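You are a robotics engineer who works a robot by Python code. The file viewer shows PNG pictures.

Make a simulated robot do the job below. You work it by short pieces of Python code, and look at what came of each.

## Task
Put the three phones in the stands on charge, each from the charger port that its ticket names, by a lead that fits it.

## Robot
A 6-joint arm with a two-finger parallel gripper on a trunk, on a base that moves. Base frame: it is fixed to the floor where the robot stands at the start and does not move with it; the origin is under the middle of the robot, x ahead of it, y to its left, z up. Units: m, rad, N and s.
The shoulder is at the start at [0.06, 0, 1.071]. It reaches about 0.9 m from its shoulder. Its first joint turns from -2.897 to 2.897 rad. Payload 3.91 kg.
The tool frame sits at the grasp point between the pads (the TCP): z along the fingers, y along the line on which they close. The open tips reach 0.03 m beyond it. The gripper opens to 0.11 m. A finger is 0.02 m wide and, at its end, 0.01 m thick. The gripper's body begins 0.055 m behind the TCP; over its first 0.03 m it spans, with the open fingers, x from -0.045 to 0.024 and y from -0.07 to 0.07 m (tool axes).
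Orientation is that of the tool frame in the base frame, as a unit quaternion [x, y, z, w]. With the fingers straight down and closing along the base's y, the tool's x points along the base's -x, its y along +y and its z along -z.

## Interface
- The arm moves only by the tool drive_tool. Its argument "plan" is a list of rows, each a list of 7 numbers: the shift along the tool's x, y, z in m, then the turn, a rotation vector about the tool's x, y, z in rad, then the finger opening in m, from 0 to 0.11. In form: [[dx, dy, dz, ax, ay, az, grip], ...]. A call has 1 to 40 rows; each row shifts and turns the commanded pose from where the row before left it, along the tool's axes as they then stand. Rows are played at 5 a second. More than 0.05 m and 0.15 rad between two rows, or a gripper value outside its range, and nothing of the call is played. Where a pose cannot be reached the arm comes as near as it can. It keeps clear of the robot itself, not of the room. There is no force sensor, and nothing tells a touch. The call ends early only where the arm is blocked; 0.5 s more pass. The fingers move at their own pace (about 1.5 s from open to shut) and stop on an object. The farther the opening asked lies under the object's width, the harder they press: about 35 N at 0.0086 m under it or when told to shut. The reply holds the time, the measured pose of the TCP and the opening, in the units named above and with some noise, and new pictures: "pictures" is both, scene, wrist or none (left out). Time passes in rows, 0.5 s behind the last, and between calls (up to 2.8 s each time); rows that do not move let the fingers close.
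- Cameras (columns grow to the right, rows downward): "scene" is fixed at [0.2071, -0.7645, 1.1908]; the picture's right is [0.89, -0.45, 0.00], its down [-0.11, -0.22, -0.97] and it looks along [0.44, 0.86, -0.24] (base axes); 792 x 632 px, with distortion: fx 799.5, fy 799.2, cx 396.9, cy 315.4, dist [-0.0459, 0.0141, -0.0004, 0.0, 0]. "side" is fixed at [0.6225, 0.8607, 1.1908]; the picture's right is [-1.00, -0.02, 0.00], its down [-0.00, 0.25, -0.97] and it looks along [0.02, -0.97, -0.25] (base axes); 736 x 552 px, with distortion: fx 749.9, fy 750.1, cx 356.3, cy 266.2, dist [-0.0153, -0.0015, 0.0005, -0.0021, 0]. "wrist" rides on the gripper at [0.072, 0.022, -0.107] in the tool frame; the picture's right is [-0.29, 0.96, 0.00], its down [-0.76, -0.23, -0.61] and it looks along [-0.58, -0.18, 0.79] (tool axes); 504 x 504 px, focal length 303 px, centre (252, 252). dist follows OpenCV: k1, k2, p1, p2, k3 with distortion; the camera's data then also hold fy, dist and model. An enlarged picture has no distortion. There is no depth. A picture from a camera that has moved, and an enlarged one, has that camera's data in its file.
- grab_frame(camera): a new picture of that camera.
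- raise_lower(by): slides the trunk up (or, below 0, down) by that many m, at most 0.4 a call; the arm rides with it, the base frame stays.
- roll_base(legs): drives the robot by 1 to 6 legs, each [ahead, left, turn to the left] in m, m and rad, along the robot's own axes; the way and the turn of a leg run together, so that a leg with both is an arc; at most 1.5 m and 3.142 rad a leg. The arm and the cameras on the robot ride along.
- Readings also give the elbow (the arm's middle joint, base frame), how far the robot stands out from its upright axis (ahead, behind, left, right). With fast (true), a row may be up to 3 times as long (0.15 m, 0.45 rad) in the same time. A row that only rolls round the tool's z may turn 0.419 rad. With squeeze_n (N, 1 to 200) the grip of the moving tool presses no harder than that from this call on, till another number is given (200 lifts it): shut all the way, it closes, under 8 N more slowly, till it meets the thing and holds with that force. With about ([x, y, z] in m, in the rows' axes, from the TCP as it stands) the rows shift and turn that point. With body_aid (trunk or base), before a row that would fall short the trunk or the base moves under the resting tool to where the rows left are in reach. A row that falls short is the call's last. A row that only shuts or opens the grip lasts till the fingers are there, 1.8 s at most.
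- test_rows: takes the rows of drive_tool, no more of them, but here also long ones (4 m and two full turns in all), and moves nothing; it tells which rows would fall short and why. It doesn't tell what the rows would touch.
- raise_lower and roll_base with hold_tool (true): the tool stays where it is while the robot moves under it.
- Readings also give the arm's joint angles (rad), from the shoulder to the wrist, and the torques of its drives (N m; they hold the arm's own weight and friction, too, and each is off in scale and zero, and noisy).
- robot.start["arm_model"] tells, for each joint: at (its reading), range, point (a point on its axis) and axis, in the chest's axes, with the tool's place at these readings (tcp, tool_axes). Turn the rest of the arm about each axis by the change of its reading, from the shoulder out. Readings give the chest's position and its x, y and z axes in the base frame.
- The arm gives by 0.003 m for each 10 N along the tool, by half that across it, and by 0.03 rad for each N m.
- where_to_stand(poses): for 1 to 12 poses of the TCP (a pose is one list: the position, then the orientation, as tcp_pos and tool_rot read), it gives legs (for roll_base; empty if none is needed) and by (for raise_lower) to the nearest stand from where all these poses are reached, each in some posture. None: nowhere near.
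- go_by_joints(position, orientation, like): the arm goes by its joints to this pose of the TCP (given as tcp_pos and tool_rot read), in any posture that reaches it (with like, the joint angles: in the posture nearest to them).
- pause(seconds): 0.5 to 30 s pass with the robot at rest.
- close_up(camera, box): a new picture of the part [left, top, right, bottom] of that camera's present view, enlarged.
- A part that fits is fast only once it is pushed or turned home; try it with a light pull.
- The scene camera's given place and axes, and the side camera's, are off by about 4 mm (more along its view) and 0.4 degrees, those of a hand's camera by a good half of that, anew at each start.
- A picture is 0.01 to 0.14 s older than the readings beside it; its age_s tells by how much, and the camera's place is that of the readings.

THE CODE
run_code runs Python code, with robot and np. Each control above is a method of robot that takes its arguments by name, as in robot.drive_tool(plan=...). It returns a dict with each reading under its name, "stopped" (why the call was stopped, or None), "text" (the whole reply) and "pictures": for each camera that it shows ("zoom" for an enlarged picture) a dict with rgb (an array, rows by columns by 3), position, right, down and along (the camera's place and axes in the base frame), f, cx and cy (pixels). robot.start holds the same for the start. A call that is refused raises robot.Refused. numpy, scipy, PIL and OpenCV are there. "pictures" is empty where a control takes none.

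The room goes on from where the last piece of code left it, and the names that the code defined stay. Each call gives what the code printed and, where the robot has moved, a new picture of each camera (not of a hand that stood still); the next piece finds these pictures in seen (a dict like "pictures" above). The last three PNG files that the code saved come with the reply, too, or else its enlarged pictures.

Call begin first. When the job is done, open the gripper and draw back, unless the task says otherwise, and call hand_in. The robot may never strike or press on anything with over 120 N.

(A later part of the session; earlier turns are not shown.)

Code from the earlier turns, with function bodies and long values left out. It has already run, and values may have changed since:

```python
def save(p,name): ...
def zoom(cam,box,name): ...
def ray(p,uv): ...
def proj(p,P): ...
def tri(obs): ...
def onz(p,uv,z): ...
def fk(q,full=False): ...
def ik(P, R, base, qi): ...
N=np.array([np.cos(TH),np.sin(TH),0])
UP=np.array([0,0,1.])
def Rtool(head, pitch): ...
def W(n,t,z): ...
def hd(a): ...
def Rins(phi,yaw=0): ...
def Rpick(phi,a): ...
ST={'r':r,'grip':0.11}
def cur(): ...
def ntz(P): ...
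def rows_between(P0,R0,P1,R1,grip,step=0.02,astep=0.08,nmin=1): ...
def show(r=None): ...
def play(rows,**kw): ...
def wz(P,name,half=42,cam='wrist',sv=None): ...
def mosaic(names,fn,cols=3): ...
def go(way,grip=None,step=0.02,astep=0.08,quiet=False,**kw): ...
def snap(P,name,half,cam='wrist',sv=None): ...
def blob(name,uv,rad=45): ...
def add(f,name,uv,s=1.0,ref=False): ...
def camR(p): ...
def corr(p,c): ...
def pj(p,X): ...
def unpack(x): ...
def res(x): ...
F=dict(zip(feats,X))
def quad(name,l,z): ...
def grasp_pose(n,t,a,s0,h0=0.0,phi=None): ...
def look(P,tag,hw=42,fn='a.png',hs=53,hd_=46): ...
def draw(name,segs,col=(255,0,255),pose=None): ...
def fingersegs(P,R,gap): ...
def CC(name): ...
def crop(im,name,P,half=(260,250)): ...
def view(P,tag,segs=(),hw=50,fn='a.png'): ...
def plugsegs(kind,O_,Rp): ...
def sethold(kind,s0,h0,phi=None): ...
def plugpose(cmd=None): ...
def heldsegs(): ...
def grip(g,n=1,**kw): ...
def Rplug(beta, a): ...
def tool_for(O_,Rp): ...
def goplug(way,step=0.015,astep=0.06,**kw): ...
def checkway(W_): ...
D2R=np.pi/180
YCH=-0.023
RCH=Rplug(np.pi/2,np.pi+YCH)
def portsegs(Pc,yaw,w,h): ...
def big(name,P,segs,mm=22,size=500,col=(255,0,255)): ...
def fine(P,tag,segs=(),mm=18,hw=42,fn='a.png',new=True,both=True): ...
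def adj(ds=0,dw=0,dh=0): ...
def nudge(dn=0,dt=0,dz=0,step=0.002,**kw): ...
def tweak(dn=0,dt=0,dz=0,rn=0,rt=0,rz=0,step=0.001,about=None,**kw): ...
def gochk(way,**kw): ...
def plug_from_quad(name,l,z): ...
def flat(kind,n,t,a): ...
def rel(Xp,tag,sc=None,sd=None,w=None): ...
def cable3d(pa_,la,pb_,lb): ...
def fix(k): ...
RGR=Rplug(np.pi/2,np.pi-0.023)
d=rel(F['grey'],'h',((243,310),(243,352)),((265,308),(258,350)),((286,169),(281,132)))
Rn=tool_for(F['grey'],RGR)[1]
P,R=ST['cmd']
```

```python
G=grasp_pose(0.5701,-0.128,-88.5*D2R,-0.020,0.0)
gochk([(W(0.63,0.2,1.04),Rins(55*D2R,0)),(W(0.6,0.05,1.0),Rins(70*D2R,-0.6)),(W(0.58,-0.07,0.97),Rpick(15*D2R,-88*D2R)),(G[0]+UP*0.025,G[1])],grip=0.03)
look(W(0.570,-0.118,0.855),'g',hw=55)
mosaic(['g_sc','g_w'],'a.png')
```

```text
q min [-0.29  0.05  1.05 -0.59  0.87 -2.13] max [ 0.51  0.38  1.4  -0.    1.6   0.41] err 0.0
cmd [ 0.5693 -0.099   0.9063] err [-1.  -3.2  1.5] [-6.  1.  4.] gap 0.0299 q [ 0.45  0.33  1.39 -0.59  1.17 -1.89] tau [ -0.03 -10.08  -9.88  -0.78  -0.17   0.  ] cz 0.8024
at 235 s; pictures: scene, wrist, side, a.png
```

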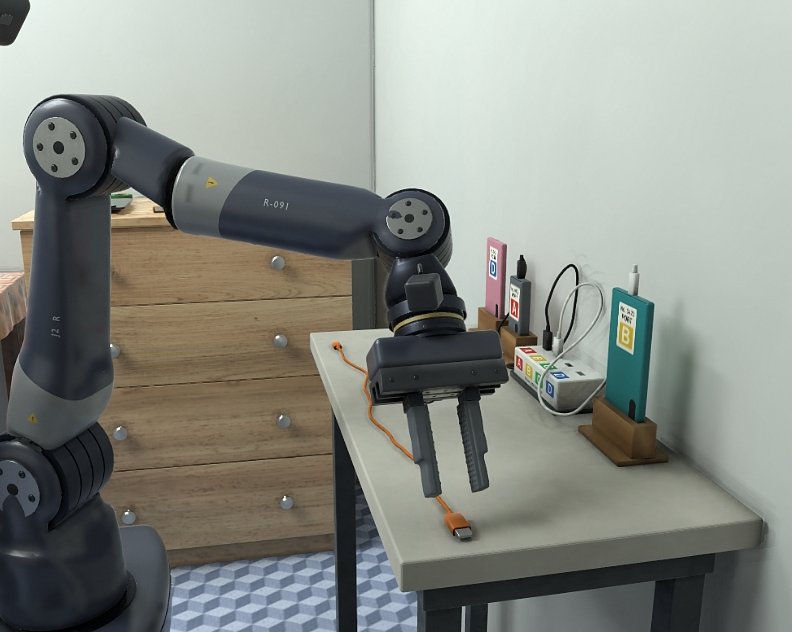

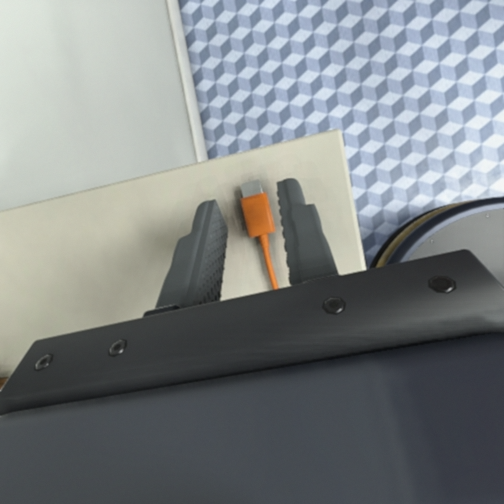

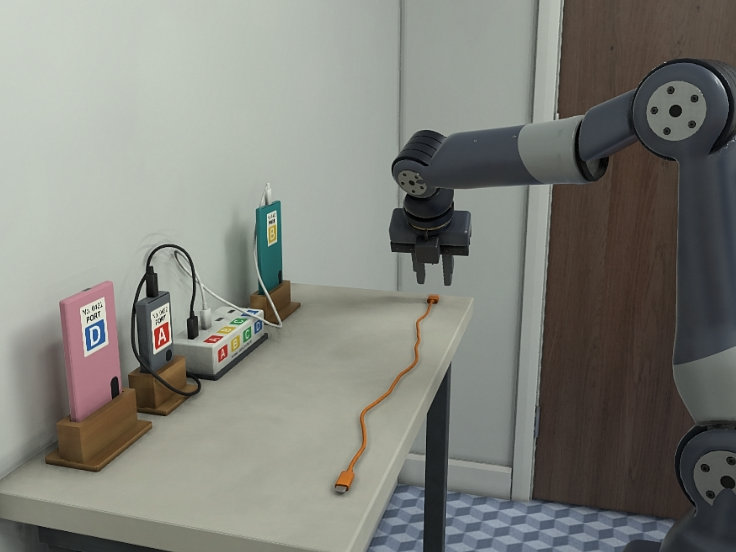

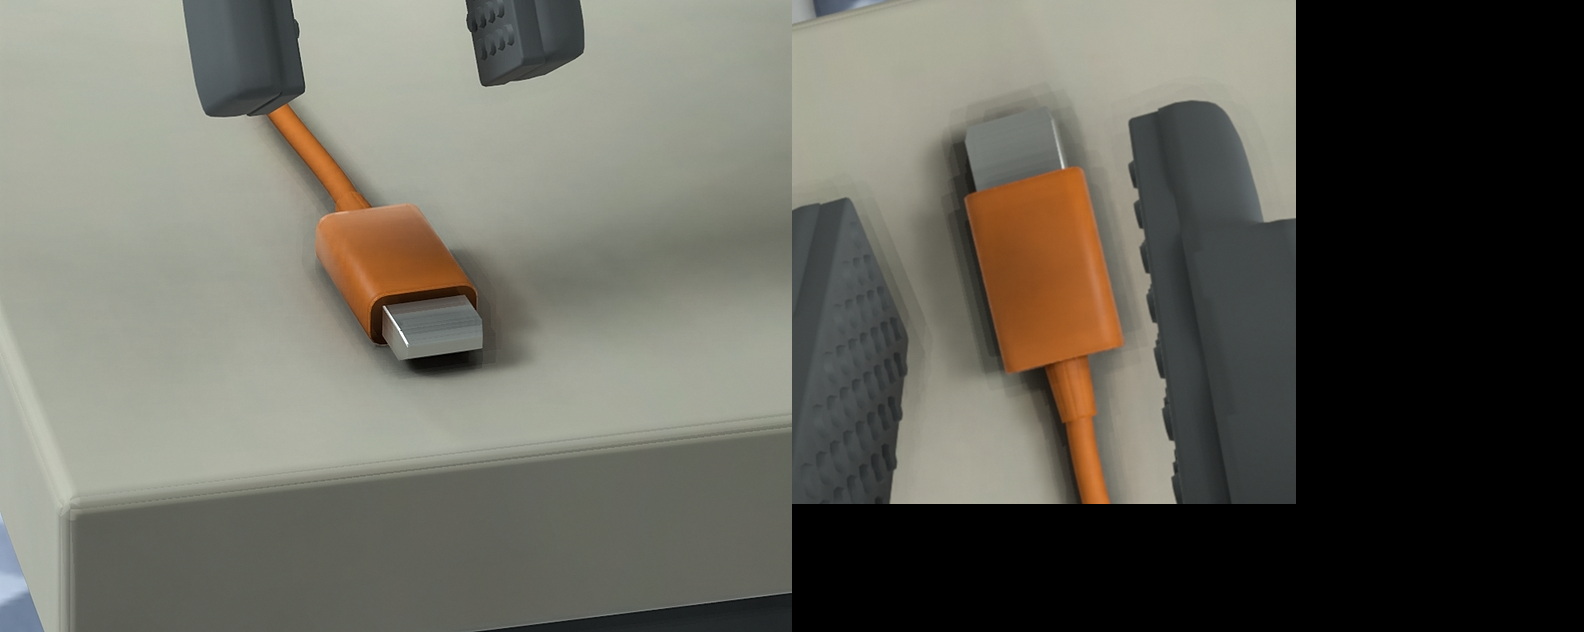

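```python
pn,pt,pa=plug_from_quad('g_w',[(172,196),(291,165),(331,346),(215,374)],0.8570)
G=grasp_pose(pn,pt,pa,-0.0200,-0.0003)
go([(G[0]+UP*0.015,G[1]),G],step=0.008)
fine(W(pn,pt,0.856)-hd(pa)*0.008,'g',flat('A',pn,pt,pa),mm=25,hw=55,both=False)
```

```text
front [ 0.5706 -0.125   0.857 ] a -89.12306491879454 L 0.023703374309744663 w 0.01594626399243332 0.01552681130373584
cmd [ 0.5701 -0.096   0.881 ] err [-2.8 -2.9  1.3] [-4.  2.  6.] gap 0.0299 q [ 0.44  0.35  1.44 -0.61  1.12 -1.83] tau [  0.33 -10.    -9.72  -0.69  -0.15  -0.06] cz 0.8024
at 237 s; pictures: scene, wrist, side, a.png
```

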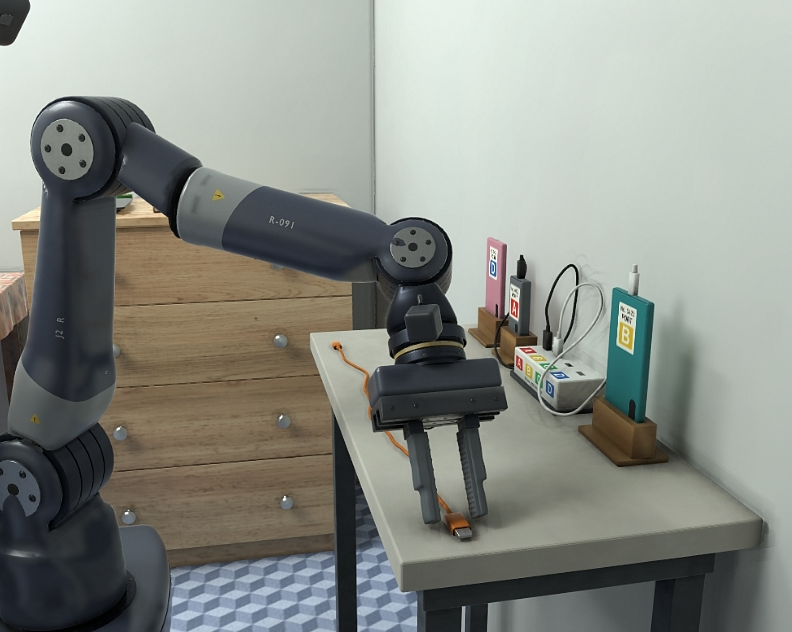

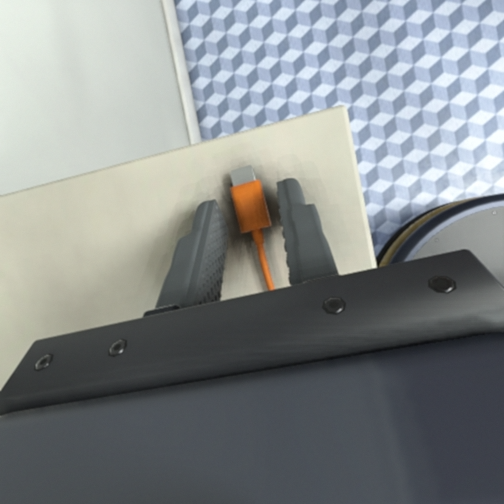

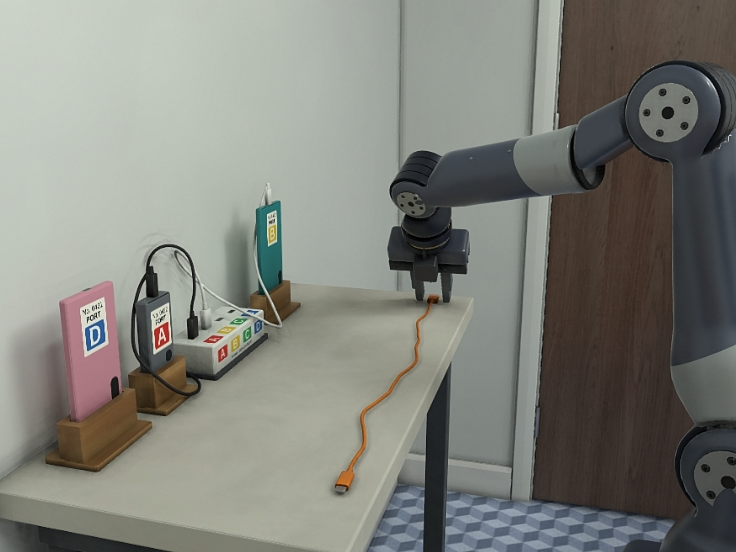

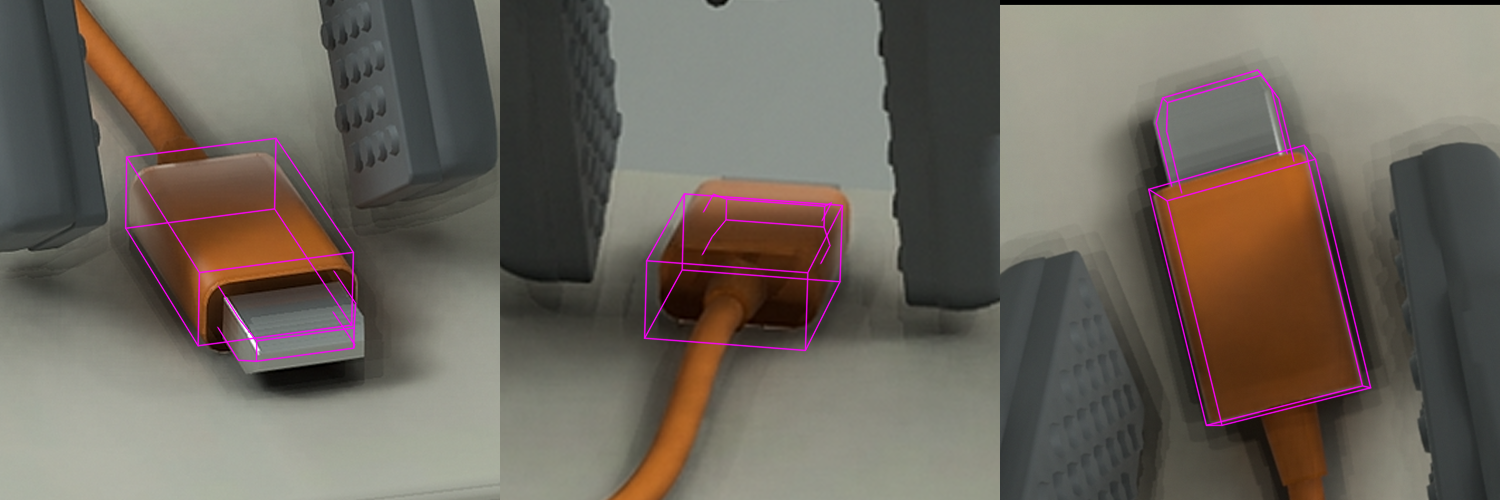

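```python
nudge(dt=0.5,dz=-0.8)
grip(0.0,2)
sethold('A',-0.0200,-0.0003)
P,R=ST['cmd']; go([(P+UP*0.03+N*0.005,R)],step=0.01)
goplug([(W(0.60,-0.09,0.93),Rplug(20*D2R,-88*D2R)),(W(0.64,-0.02,0.96),Rplug(60*D2R,-110*D2R)),(W(0.68,0.05,0.97),Rplug(85*D2R,-140*D2R)),(W(0.72,0.095,0.96),Rplug(90*D2R,-155*D2R))])
```

```text
cmd [ 0.5701 -0.0955  0.8802] err [-1.1 -2.2  1.1] [-6.  3.  4.] gap 0.0299 q [ 0.44  0.35  1.45 -0.61  1.12 -1.82] tau [ -0.2   -9.93 -10.08  -0.79  -0.16  -0.02] cz 0.8024
gap 0.0148 None
cmd [ 0.5751 -0.0955  0.9102] err [-1.9 -2.7  0.2] [-6.  3. -3.] gap 0.0148 q [ 0.44  0.34  1.36 -0.59  1.2  -1.87] tau [ 0.04 -9.78 -9.84 -0.83 -0.16  0.05] cz 0.8024
  q min [ 0.44  0.27  0.65 -0.52  1.   -2.11] max [ 0.66  0.62  1.38  0.88  1.96 -1.22] err 0.0
cmd [0.6964 0.084  0.989 ] err [-1.9 -1.   0.4] [-3. -2.  1.] gap 0.0148 q [ 0.49  0.26  1.38  0.88  1.01 -1.23] tau [  0.38  -9.26 -10.01   0.87  -0.34  -0.02] cz 0.8024
at 248 s; pictures: scene, wrist, side
```

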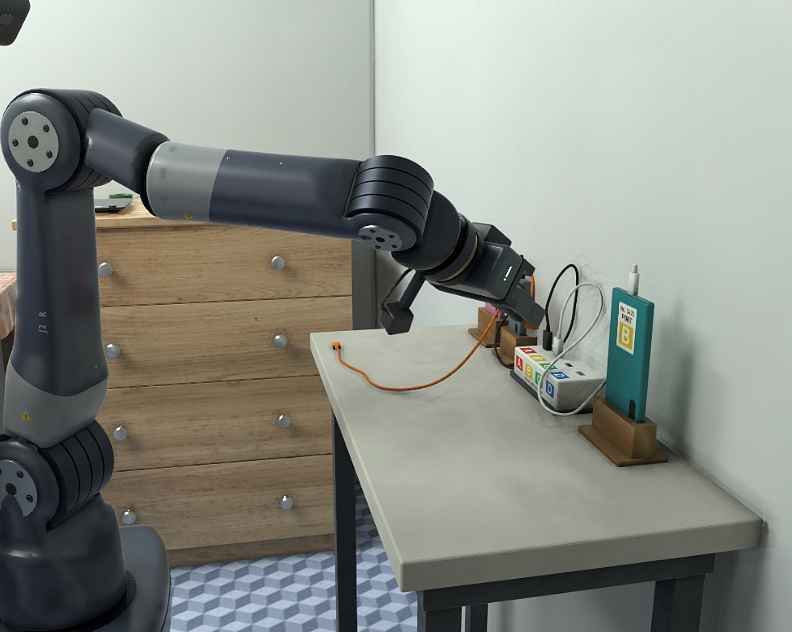

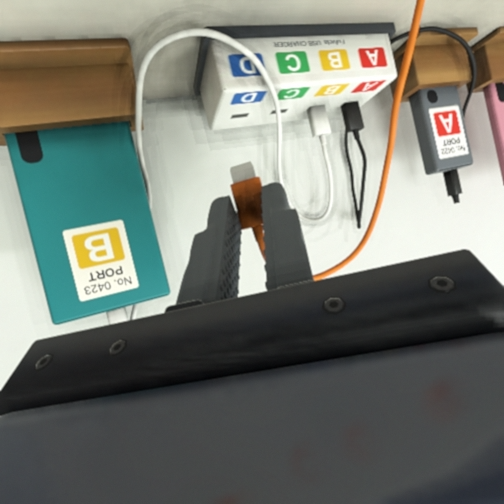

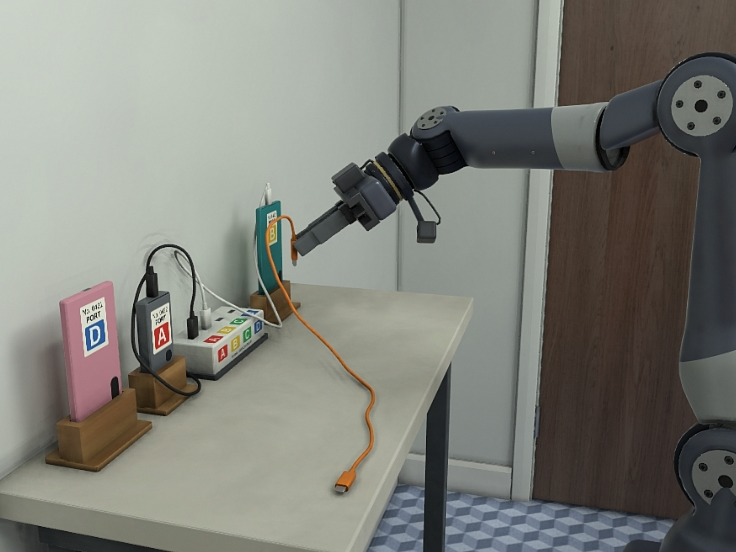

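```python
adj(ds=0.3)
goplug([(W(0.77,0.112,0.945),Rplug(90*D2R,-172*D2R)),(F['D']+W(0.001,-0.007,0.032),RCH),(F['D']+W(0.001,-0.005,0.015),RCH),(F['D']+W(0.001,0.002,0.0135),RCH)],step=0.008)
fine(F['D']+UP*0.008,'h',heldsegs()+portsegs(F['D'],YCH,.0138,.0057),mm=17)
```

```text
q min [ 0.16  0.26  1.39  0.29  0.41 -1.18] max [ 0.46  0.35  1.44  0.86  0.95 -0.34] err 0.0
cmd [0.7711 0.1281 0.9339] err [-1.8 -2.   0.4] [-3. -4.  1.] gap 0.0148 q [ 0.17  0.35  1.44  0.3   0.41 -0.37] tau [ -0.16 -10.28 -10.21   0.09  -0.91   0.05] cz 0.8024
at 251 s; pictures: scene, wrist, side, a.png
```

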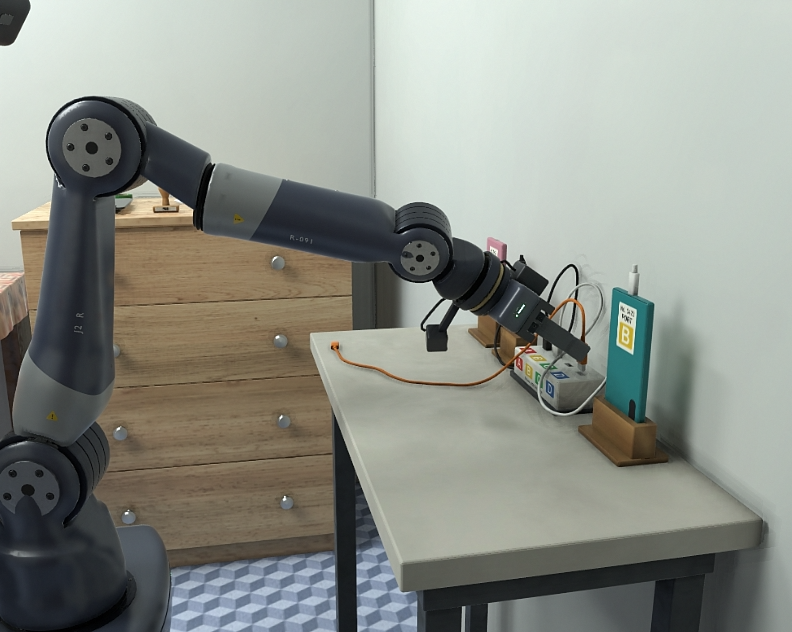

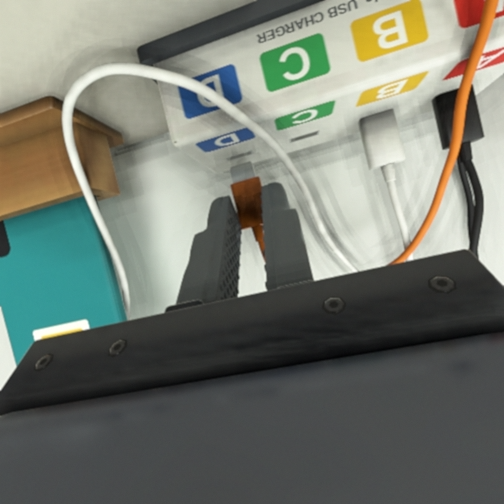

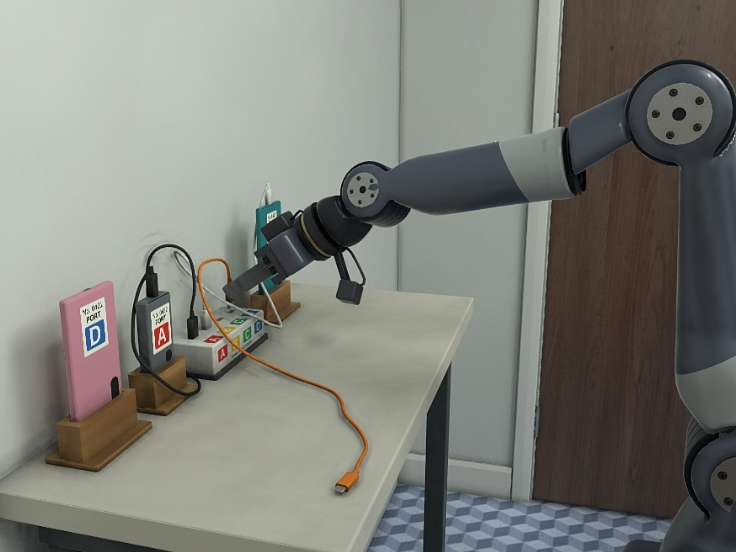

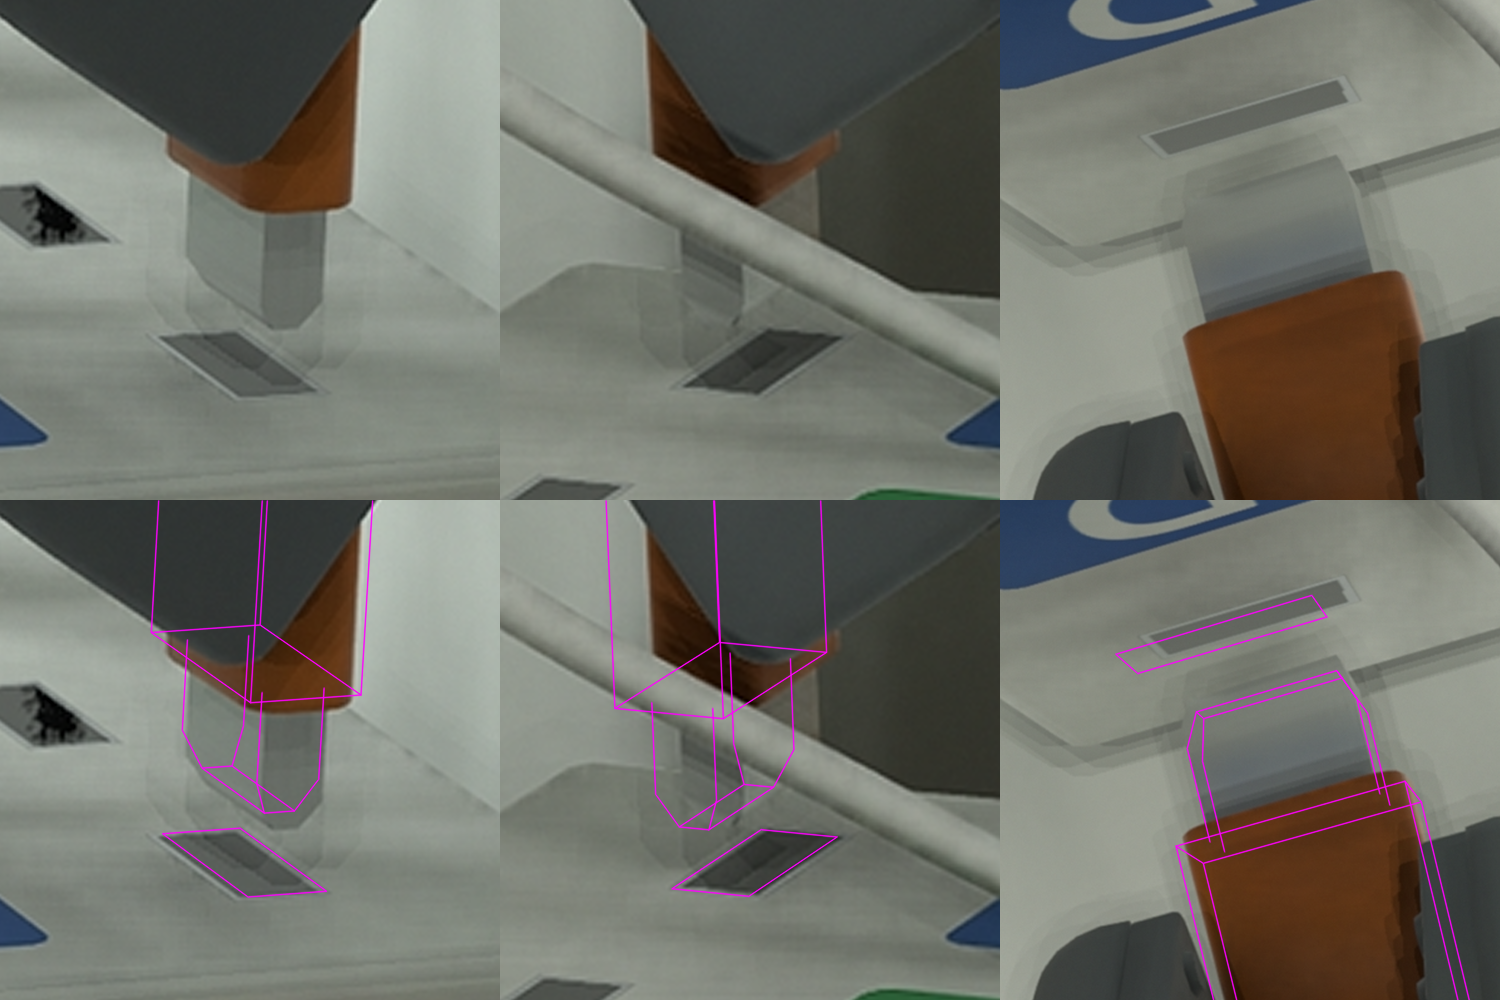

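```python
d=rel(F['D'],'h',((253,308),(238,365)),((253,308),(258,362)),((266,177),(251,117)))
nudge(-d[0]-0.2,-d[1],-(d[2]-1.0))
fine(F['D']+UP*0.006,'h',(),mm=14)
```

```text
tip - port (n,t,z) mm [ 0.55 -0.18  3.96] res [-3.1  1.9 -3.6 -2.9 -1.7 -0.6]
cmd [0.7704 0.1283 0.9309] err [-3.  -0.1  0.6] [-3. -4.  1.] gap 0.0148 q [ 0.17  0.35  1.45  0.31  0.4  -0.37] tau [  0.78 -10.11 -10.57   0.26  -0.88  -0.03] cz 0.8024
at 252 s; pictures: scene, wrist, side, a.png
```

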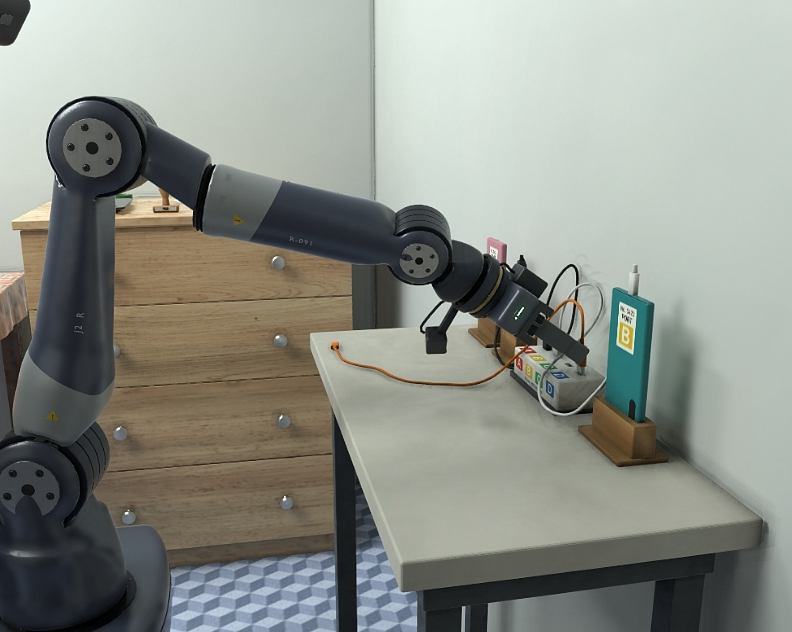

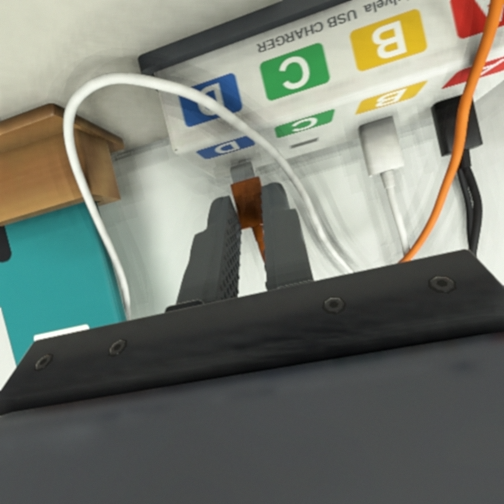

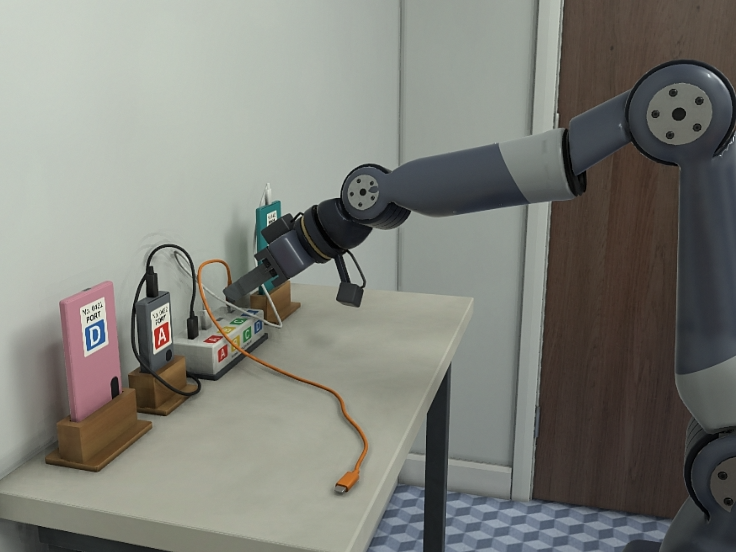

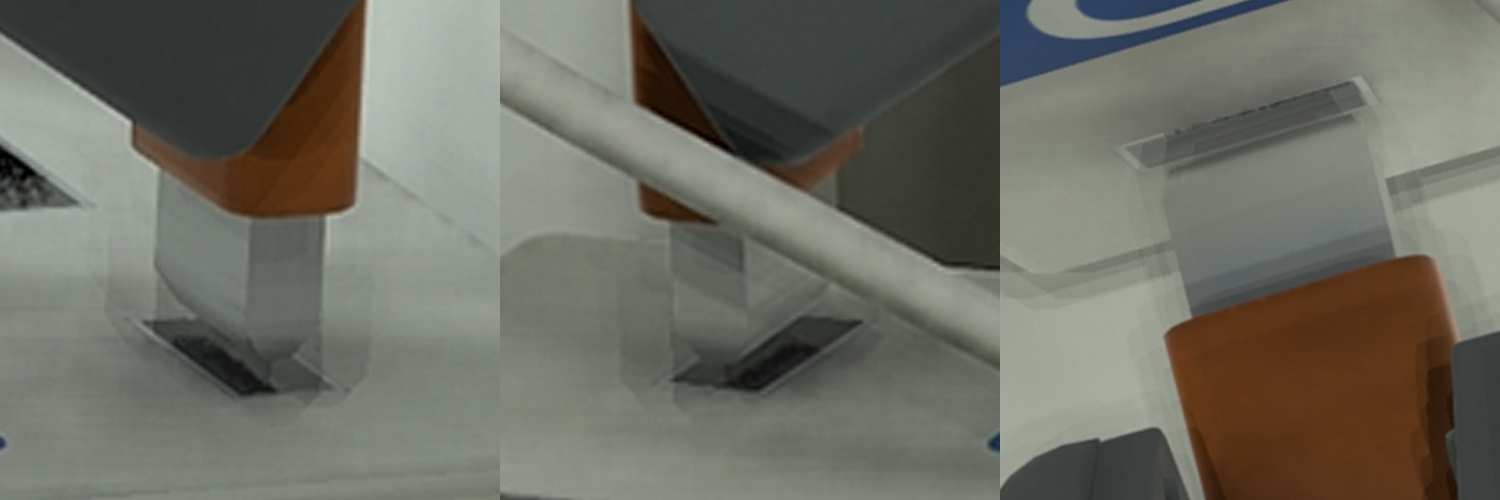

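```python
d=rel(F['D'],'h',((237,332),(235,357)),((258,333),(266,353)),((262,143),(248,123)))
nudge(-0.1,-0.4,-4,step=0.001)
look(F['D']+UP*0.004,'h2')
tweak(dn=0.7,dz=-4,rt=6)
look(F['D']+UP*0.004,'h3')
mosaic([big(t+k,F['D']+UP*0.006,(),14) for t in('h2','h3') for k in('_sc','_sd','_w')],'a.png')
```

```text
tip - port (n,t,z) mm [0.24 0.45 1.27] res [-0.4  0.6 -0.2  0.3  0.1  0.9]
cmd [0.7703 0.1279 0.9269] err [-2.5 -2.2  1.9] [-5. -8.  0.] gap 0.0148 q [ 0.17  0.35  1.46  0.32  0.39 -0.38] tau [-0.43 -9.7  -7.88  0.03 -0.31  0.07] cz 0.8025
cmd [0.7711 0.1279 0.9231] err [-2.4 -0.3  3.1] [ -1. -11.   2.] gap 0.0148 q [ 0.17  0.35  1.46  0.32  0.39 -0.38] tau [-0.07 -7.84 -6.37  0.    0.25  0.02] cz 0.8025
at 254 s; pictures: scene, wrist, side, a.png
```

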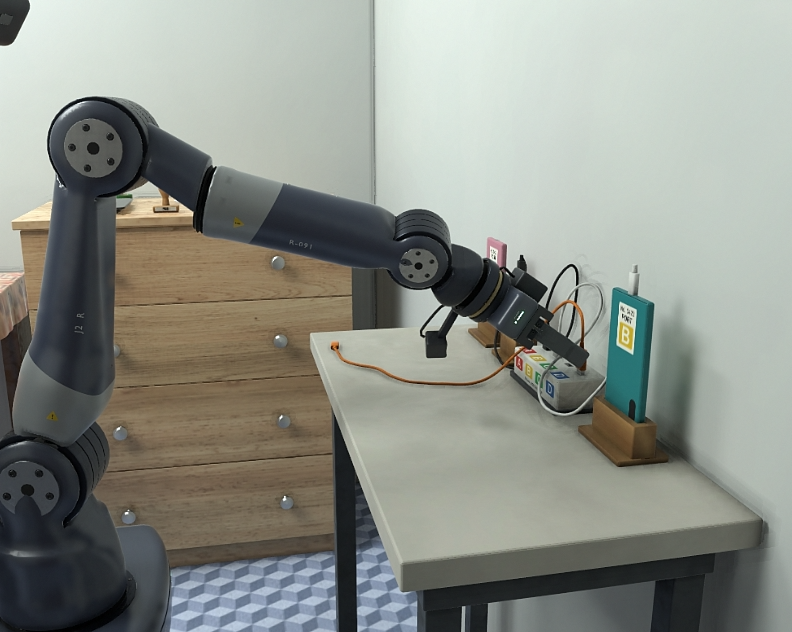

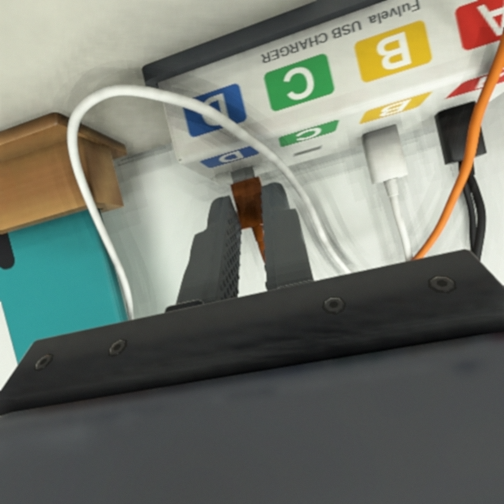

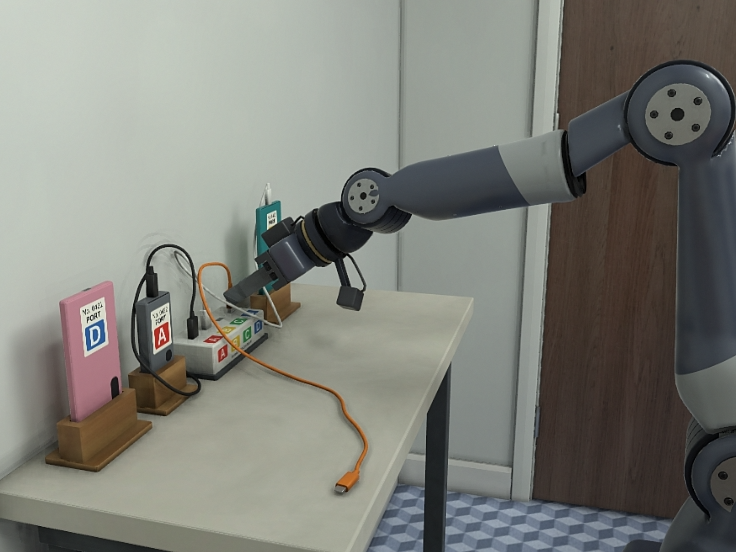

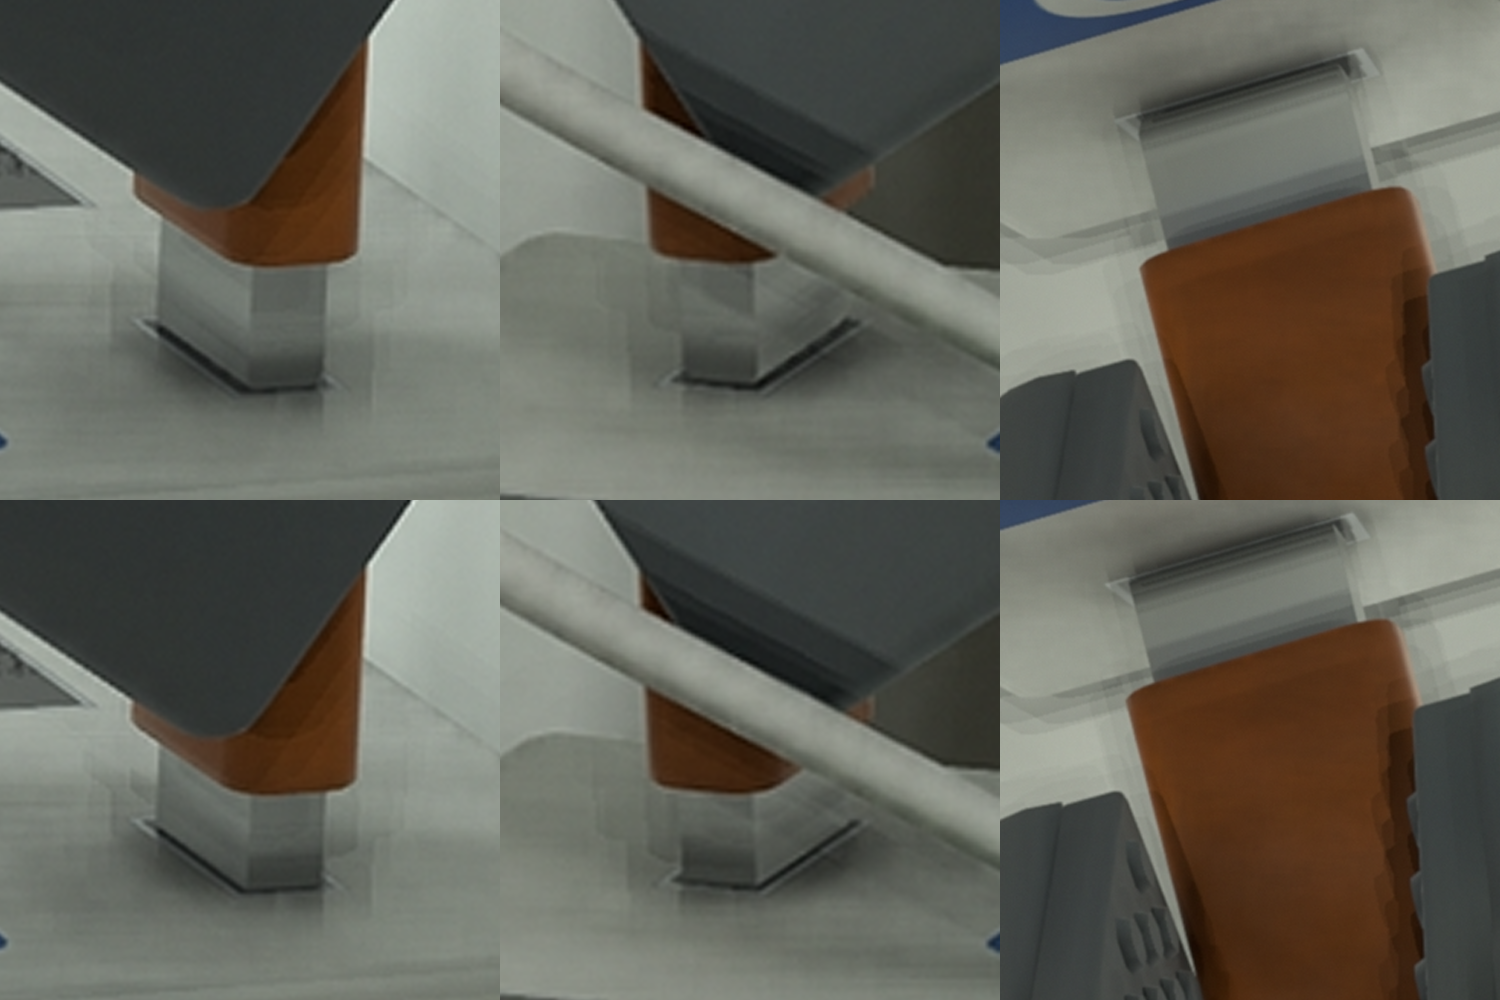

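```python
tweak(dn=0.9,dt=0.3,dz=-5,rt=6)
look(F['D']+UP*0.002,'h2')
tweak(dn=0.3,dz=-4,rt=3)
look(F['D']+UP*0.002,'h3')
mosaic([big(t+k,F['D']+UP*0.004,(),14) for t in('h2','h3') for k in('_sc','_sd','_w')],'a.png')
```

```text
cmd [0.7722 0.1282 0.9182] err [-3.9 -2.   6.9] [ -1. -22.  -2.] gap 0.0148 q [ 0.17  0.36  1.47  0.33  0.37 -0.39] tau [ 0.2  -5.31 -1.35 -0.1   1.11 -0.06] cz 0.8031
cmd [0.7726 0.1282 0.9143] err [-3.4 -1.6  7.6] [ -6. -17.  -2.] gap 0.0148 q [ 0.17  0.36  1.47  0.31  0.37 -0.37] tau [ 0.25 -5.35 -2.87 -0.03  0.58 -0.07] cz 0.8031
at 257 s; pictures: scene, wrist, side, a.png
```

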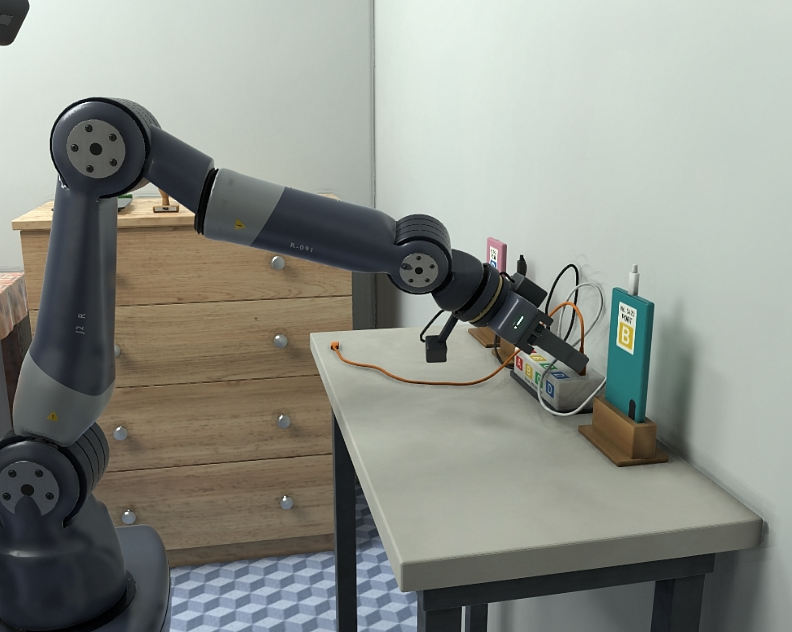

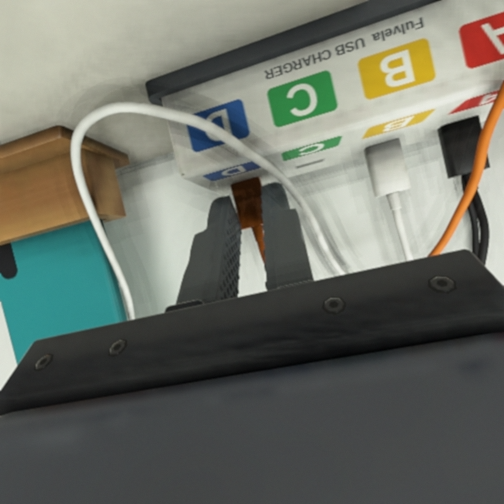

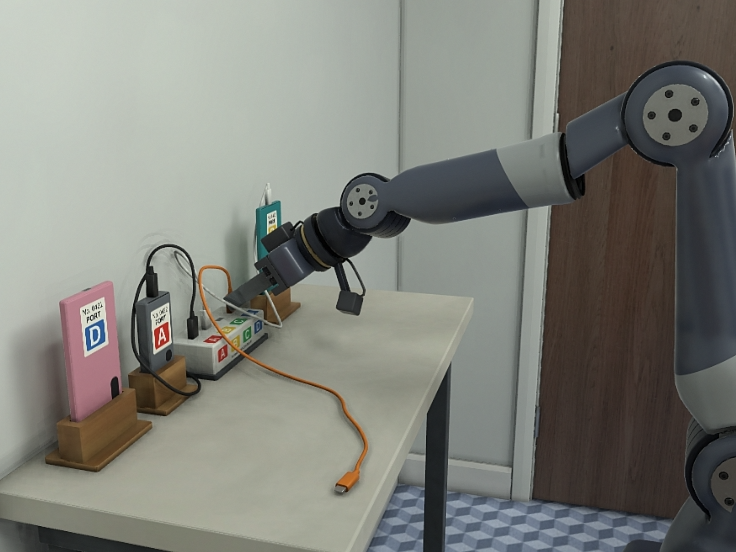

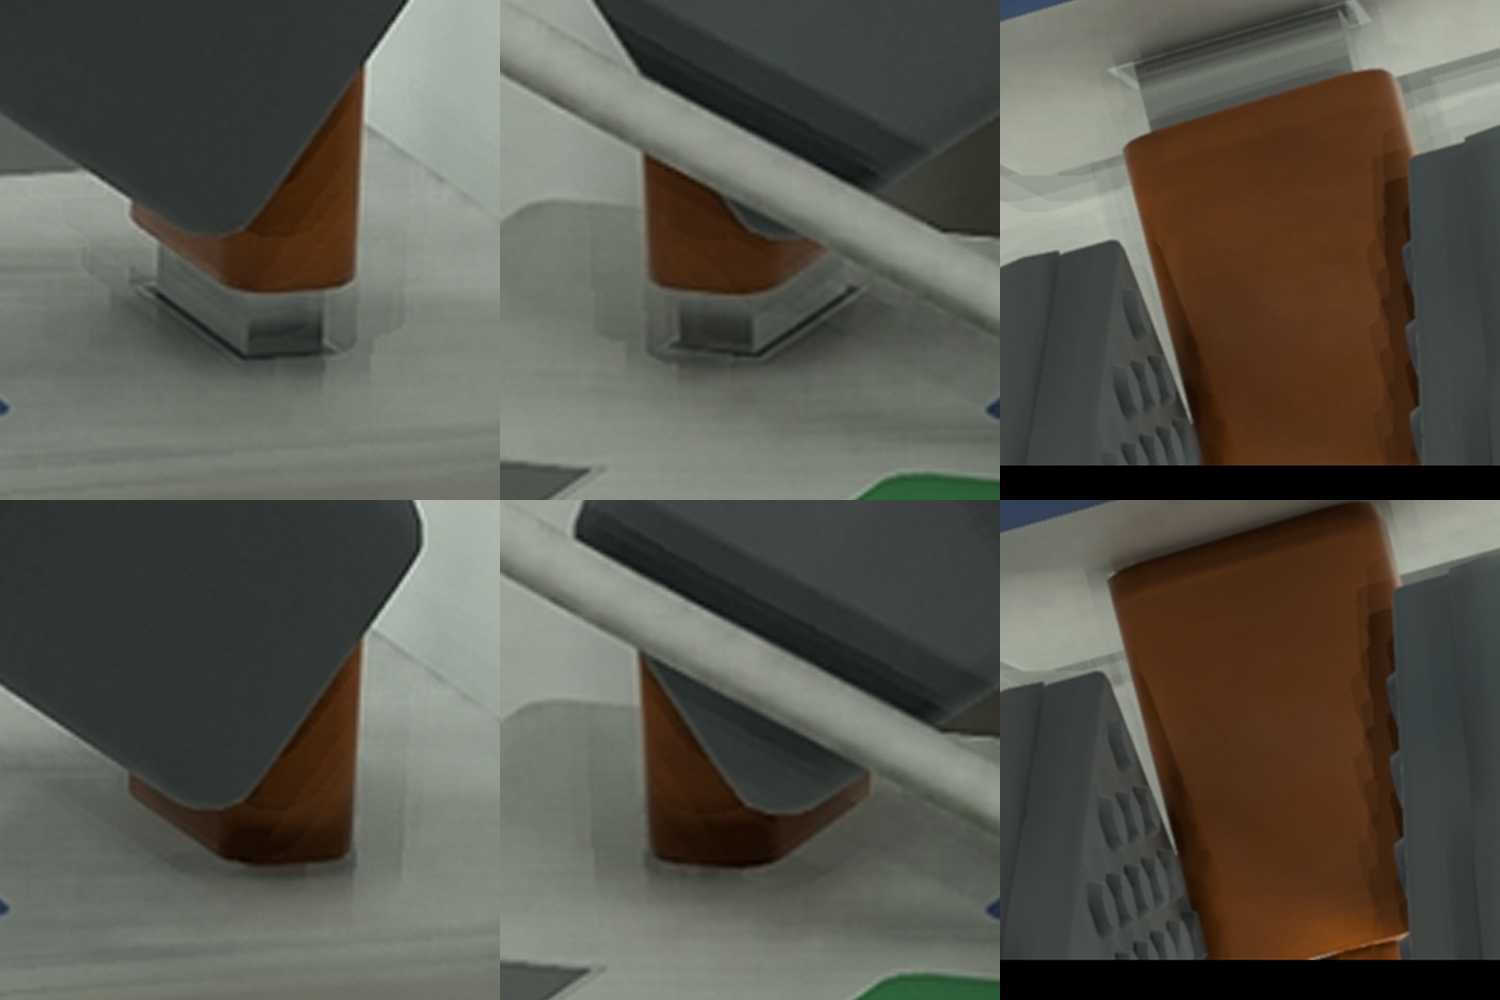

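```python
tweak(dn=0.2,dz=-2.5,rt=3)
Rn=tool_for(F['D'],RCH)[1]
go([(W(0.7708,0.1282,0.9198),Rn)],step=0.002,astep=0.01)
nudge(dz=2.8,step=0.001)
look(F['D']+UP*0.002,'h2')
nudge(dz=-3.2,step=0.001)
grip(0.021,3)
P,R=ST['cmd']
go([(P-R[:,2]*0.04,R)],step=0.007)
go([(P-R[:,2]*0.09+UP*0.03,R)],step=0.02)
look(F['D']+UP*0.01,'h3')
mosaic([big('h2'+k,F['D']+UP*0.004,(),14) for k in('_sc','_sd','_w')]+[big('h3'+k,F['D']+W(0,0,0.012),(),26) for k in('_sc','_sd','_w')],'a.png')
```

```text
cmd [0.7729 0.1282 0.9119] err [-3.4 -1.8  9.8] [ -2. -22.  -5.] gap 0.0148 q [ 0.17  0.36  1.47  0.31  0.37 -0.37] tau [ 0.24 -3.83 -0.86 -0.27  1.31 -0.02] cz 0.8031
cmd [0.7708 0.1282 0.9198] err [-1.6 -1.9  1.8] [-2. -8. -0.] gap 0.0148 q [ 0.17  0.36  1.47  0.34  0.37 -0.4 ] tau [ -0.73 -10.23  -9.1    0.26  -0.23  -0.02] cz 0.8019
cmd [0.7708 0.1282 0.9226] err [-1.2 -1.6 -0.1] [-0.  2.  3.] gap 0.0148 q [ 0.17  0.36  1.46  0.32  0.38 -0.39] tau [ -0.13 -12.17 -12.35   0.28  -1.01   0.04] cz 0.8019
cmd [0.7708 0.1282 0.9194] err [-1.6 -2.1  0.6] [-3. -6.  1.] gap 0.0148 q [ 0.17  0.36  1.47  0.33  0.37 -0.4 ] tau [ 0.02 -9.5  -8.05  0.21 -0.29 -0.03] cz 0.8021
gap 0.0208 None
cmd [0.738  0.129  0.9423] err [-2.1 -0.3 -0.3] [-1. -7.  3.] gap 0.0208 q [ 0.18  0.26  1.54  0.33  0.41 -0.39] tau [  0.41  -8.9  -10.83   0.27  -0.74  -0.06] cz 0.802
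cmd [0.6971 0.1299 1.001 ] err [-4.4 -0.7  0.4] [-1. -7.  3.] gap 0.0208 q [ 0.2   0.11  1.52  0.27  0.57 -0.33] tau [  0.28  -7.17 -11.69   0.21  -0.91  -0.07] cz 0.802
at 265 s; pictures: scene, wrist, side, a.png
```

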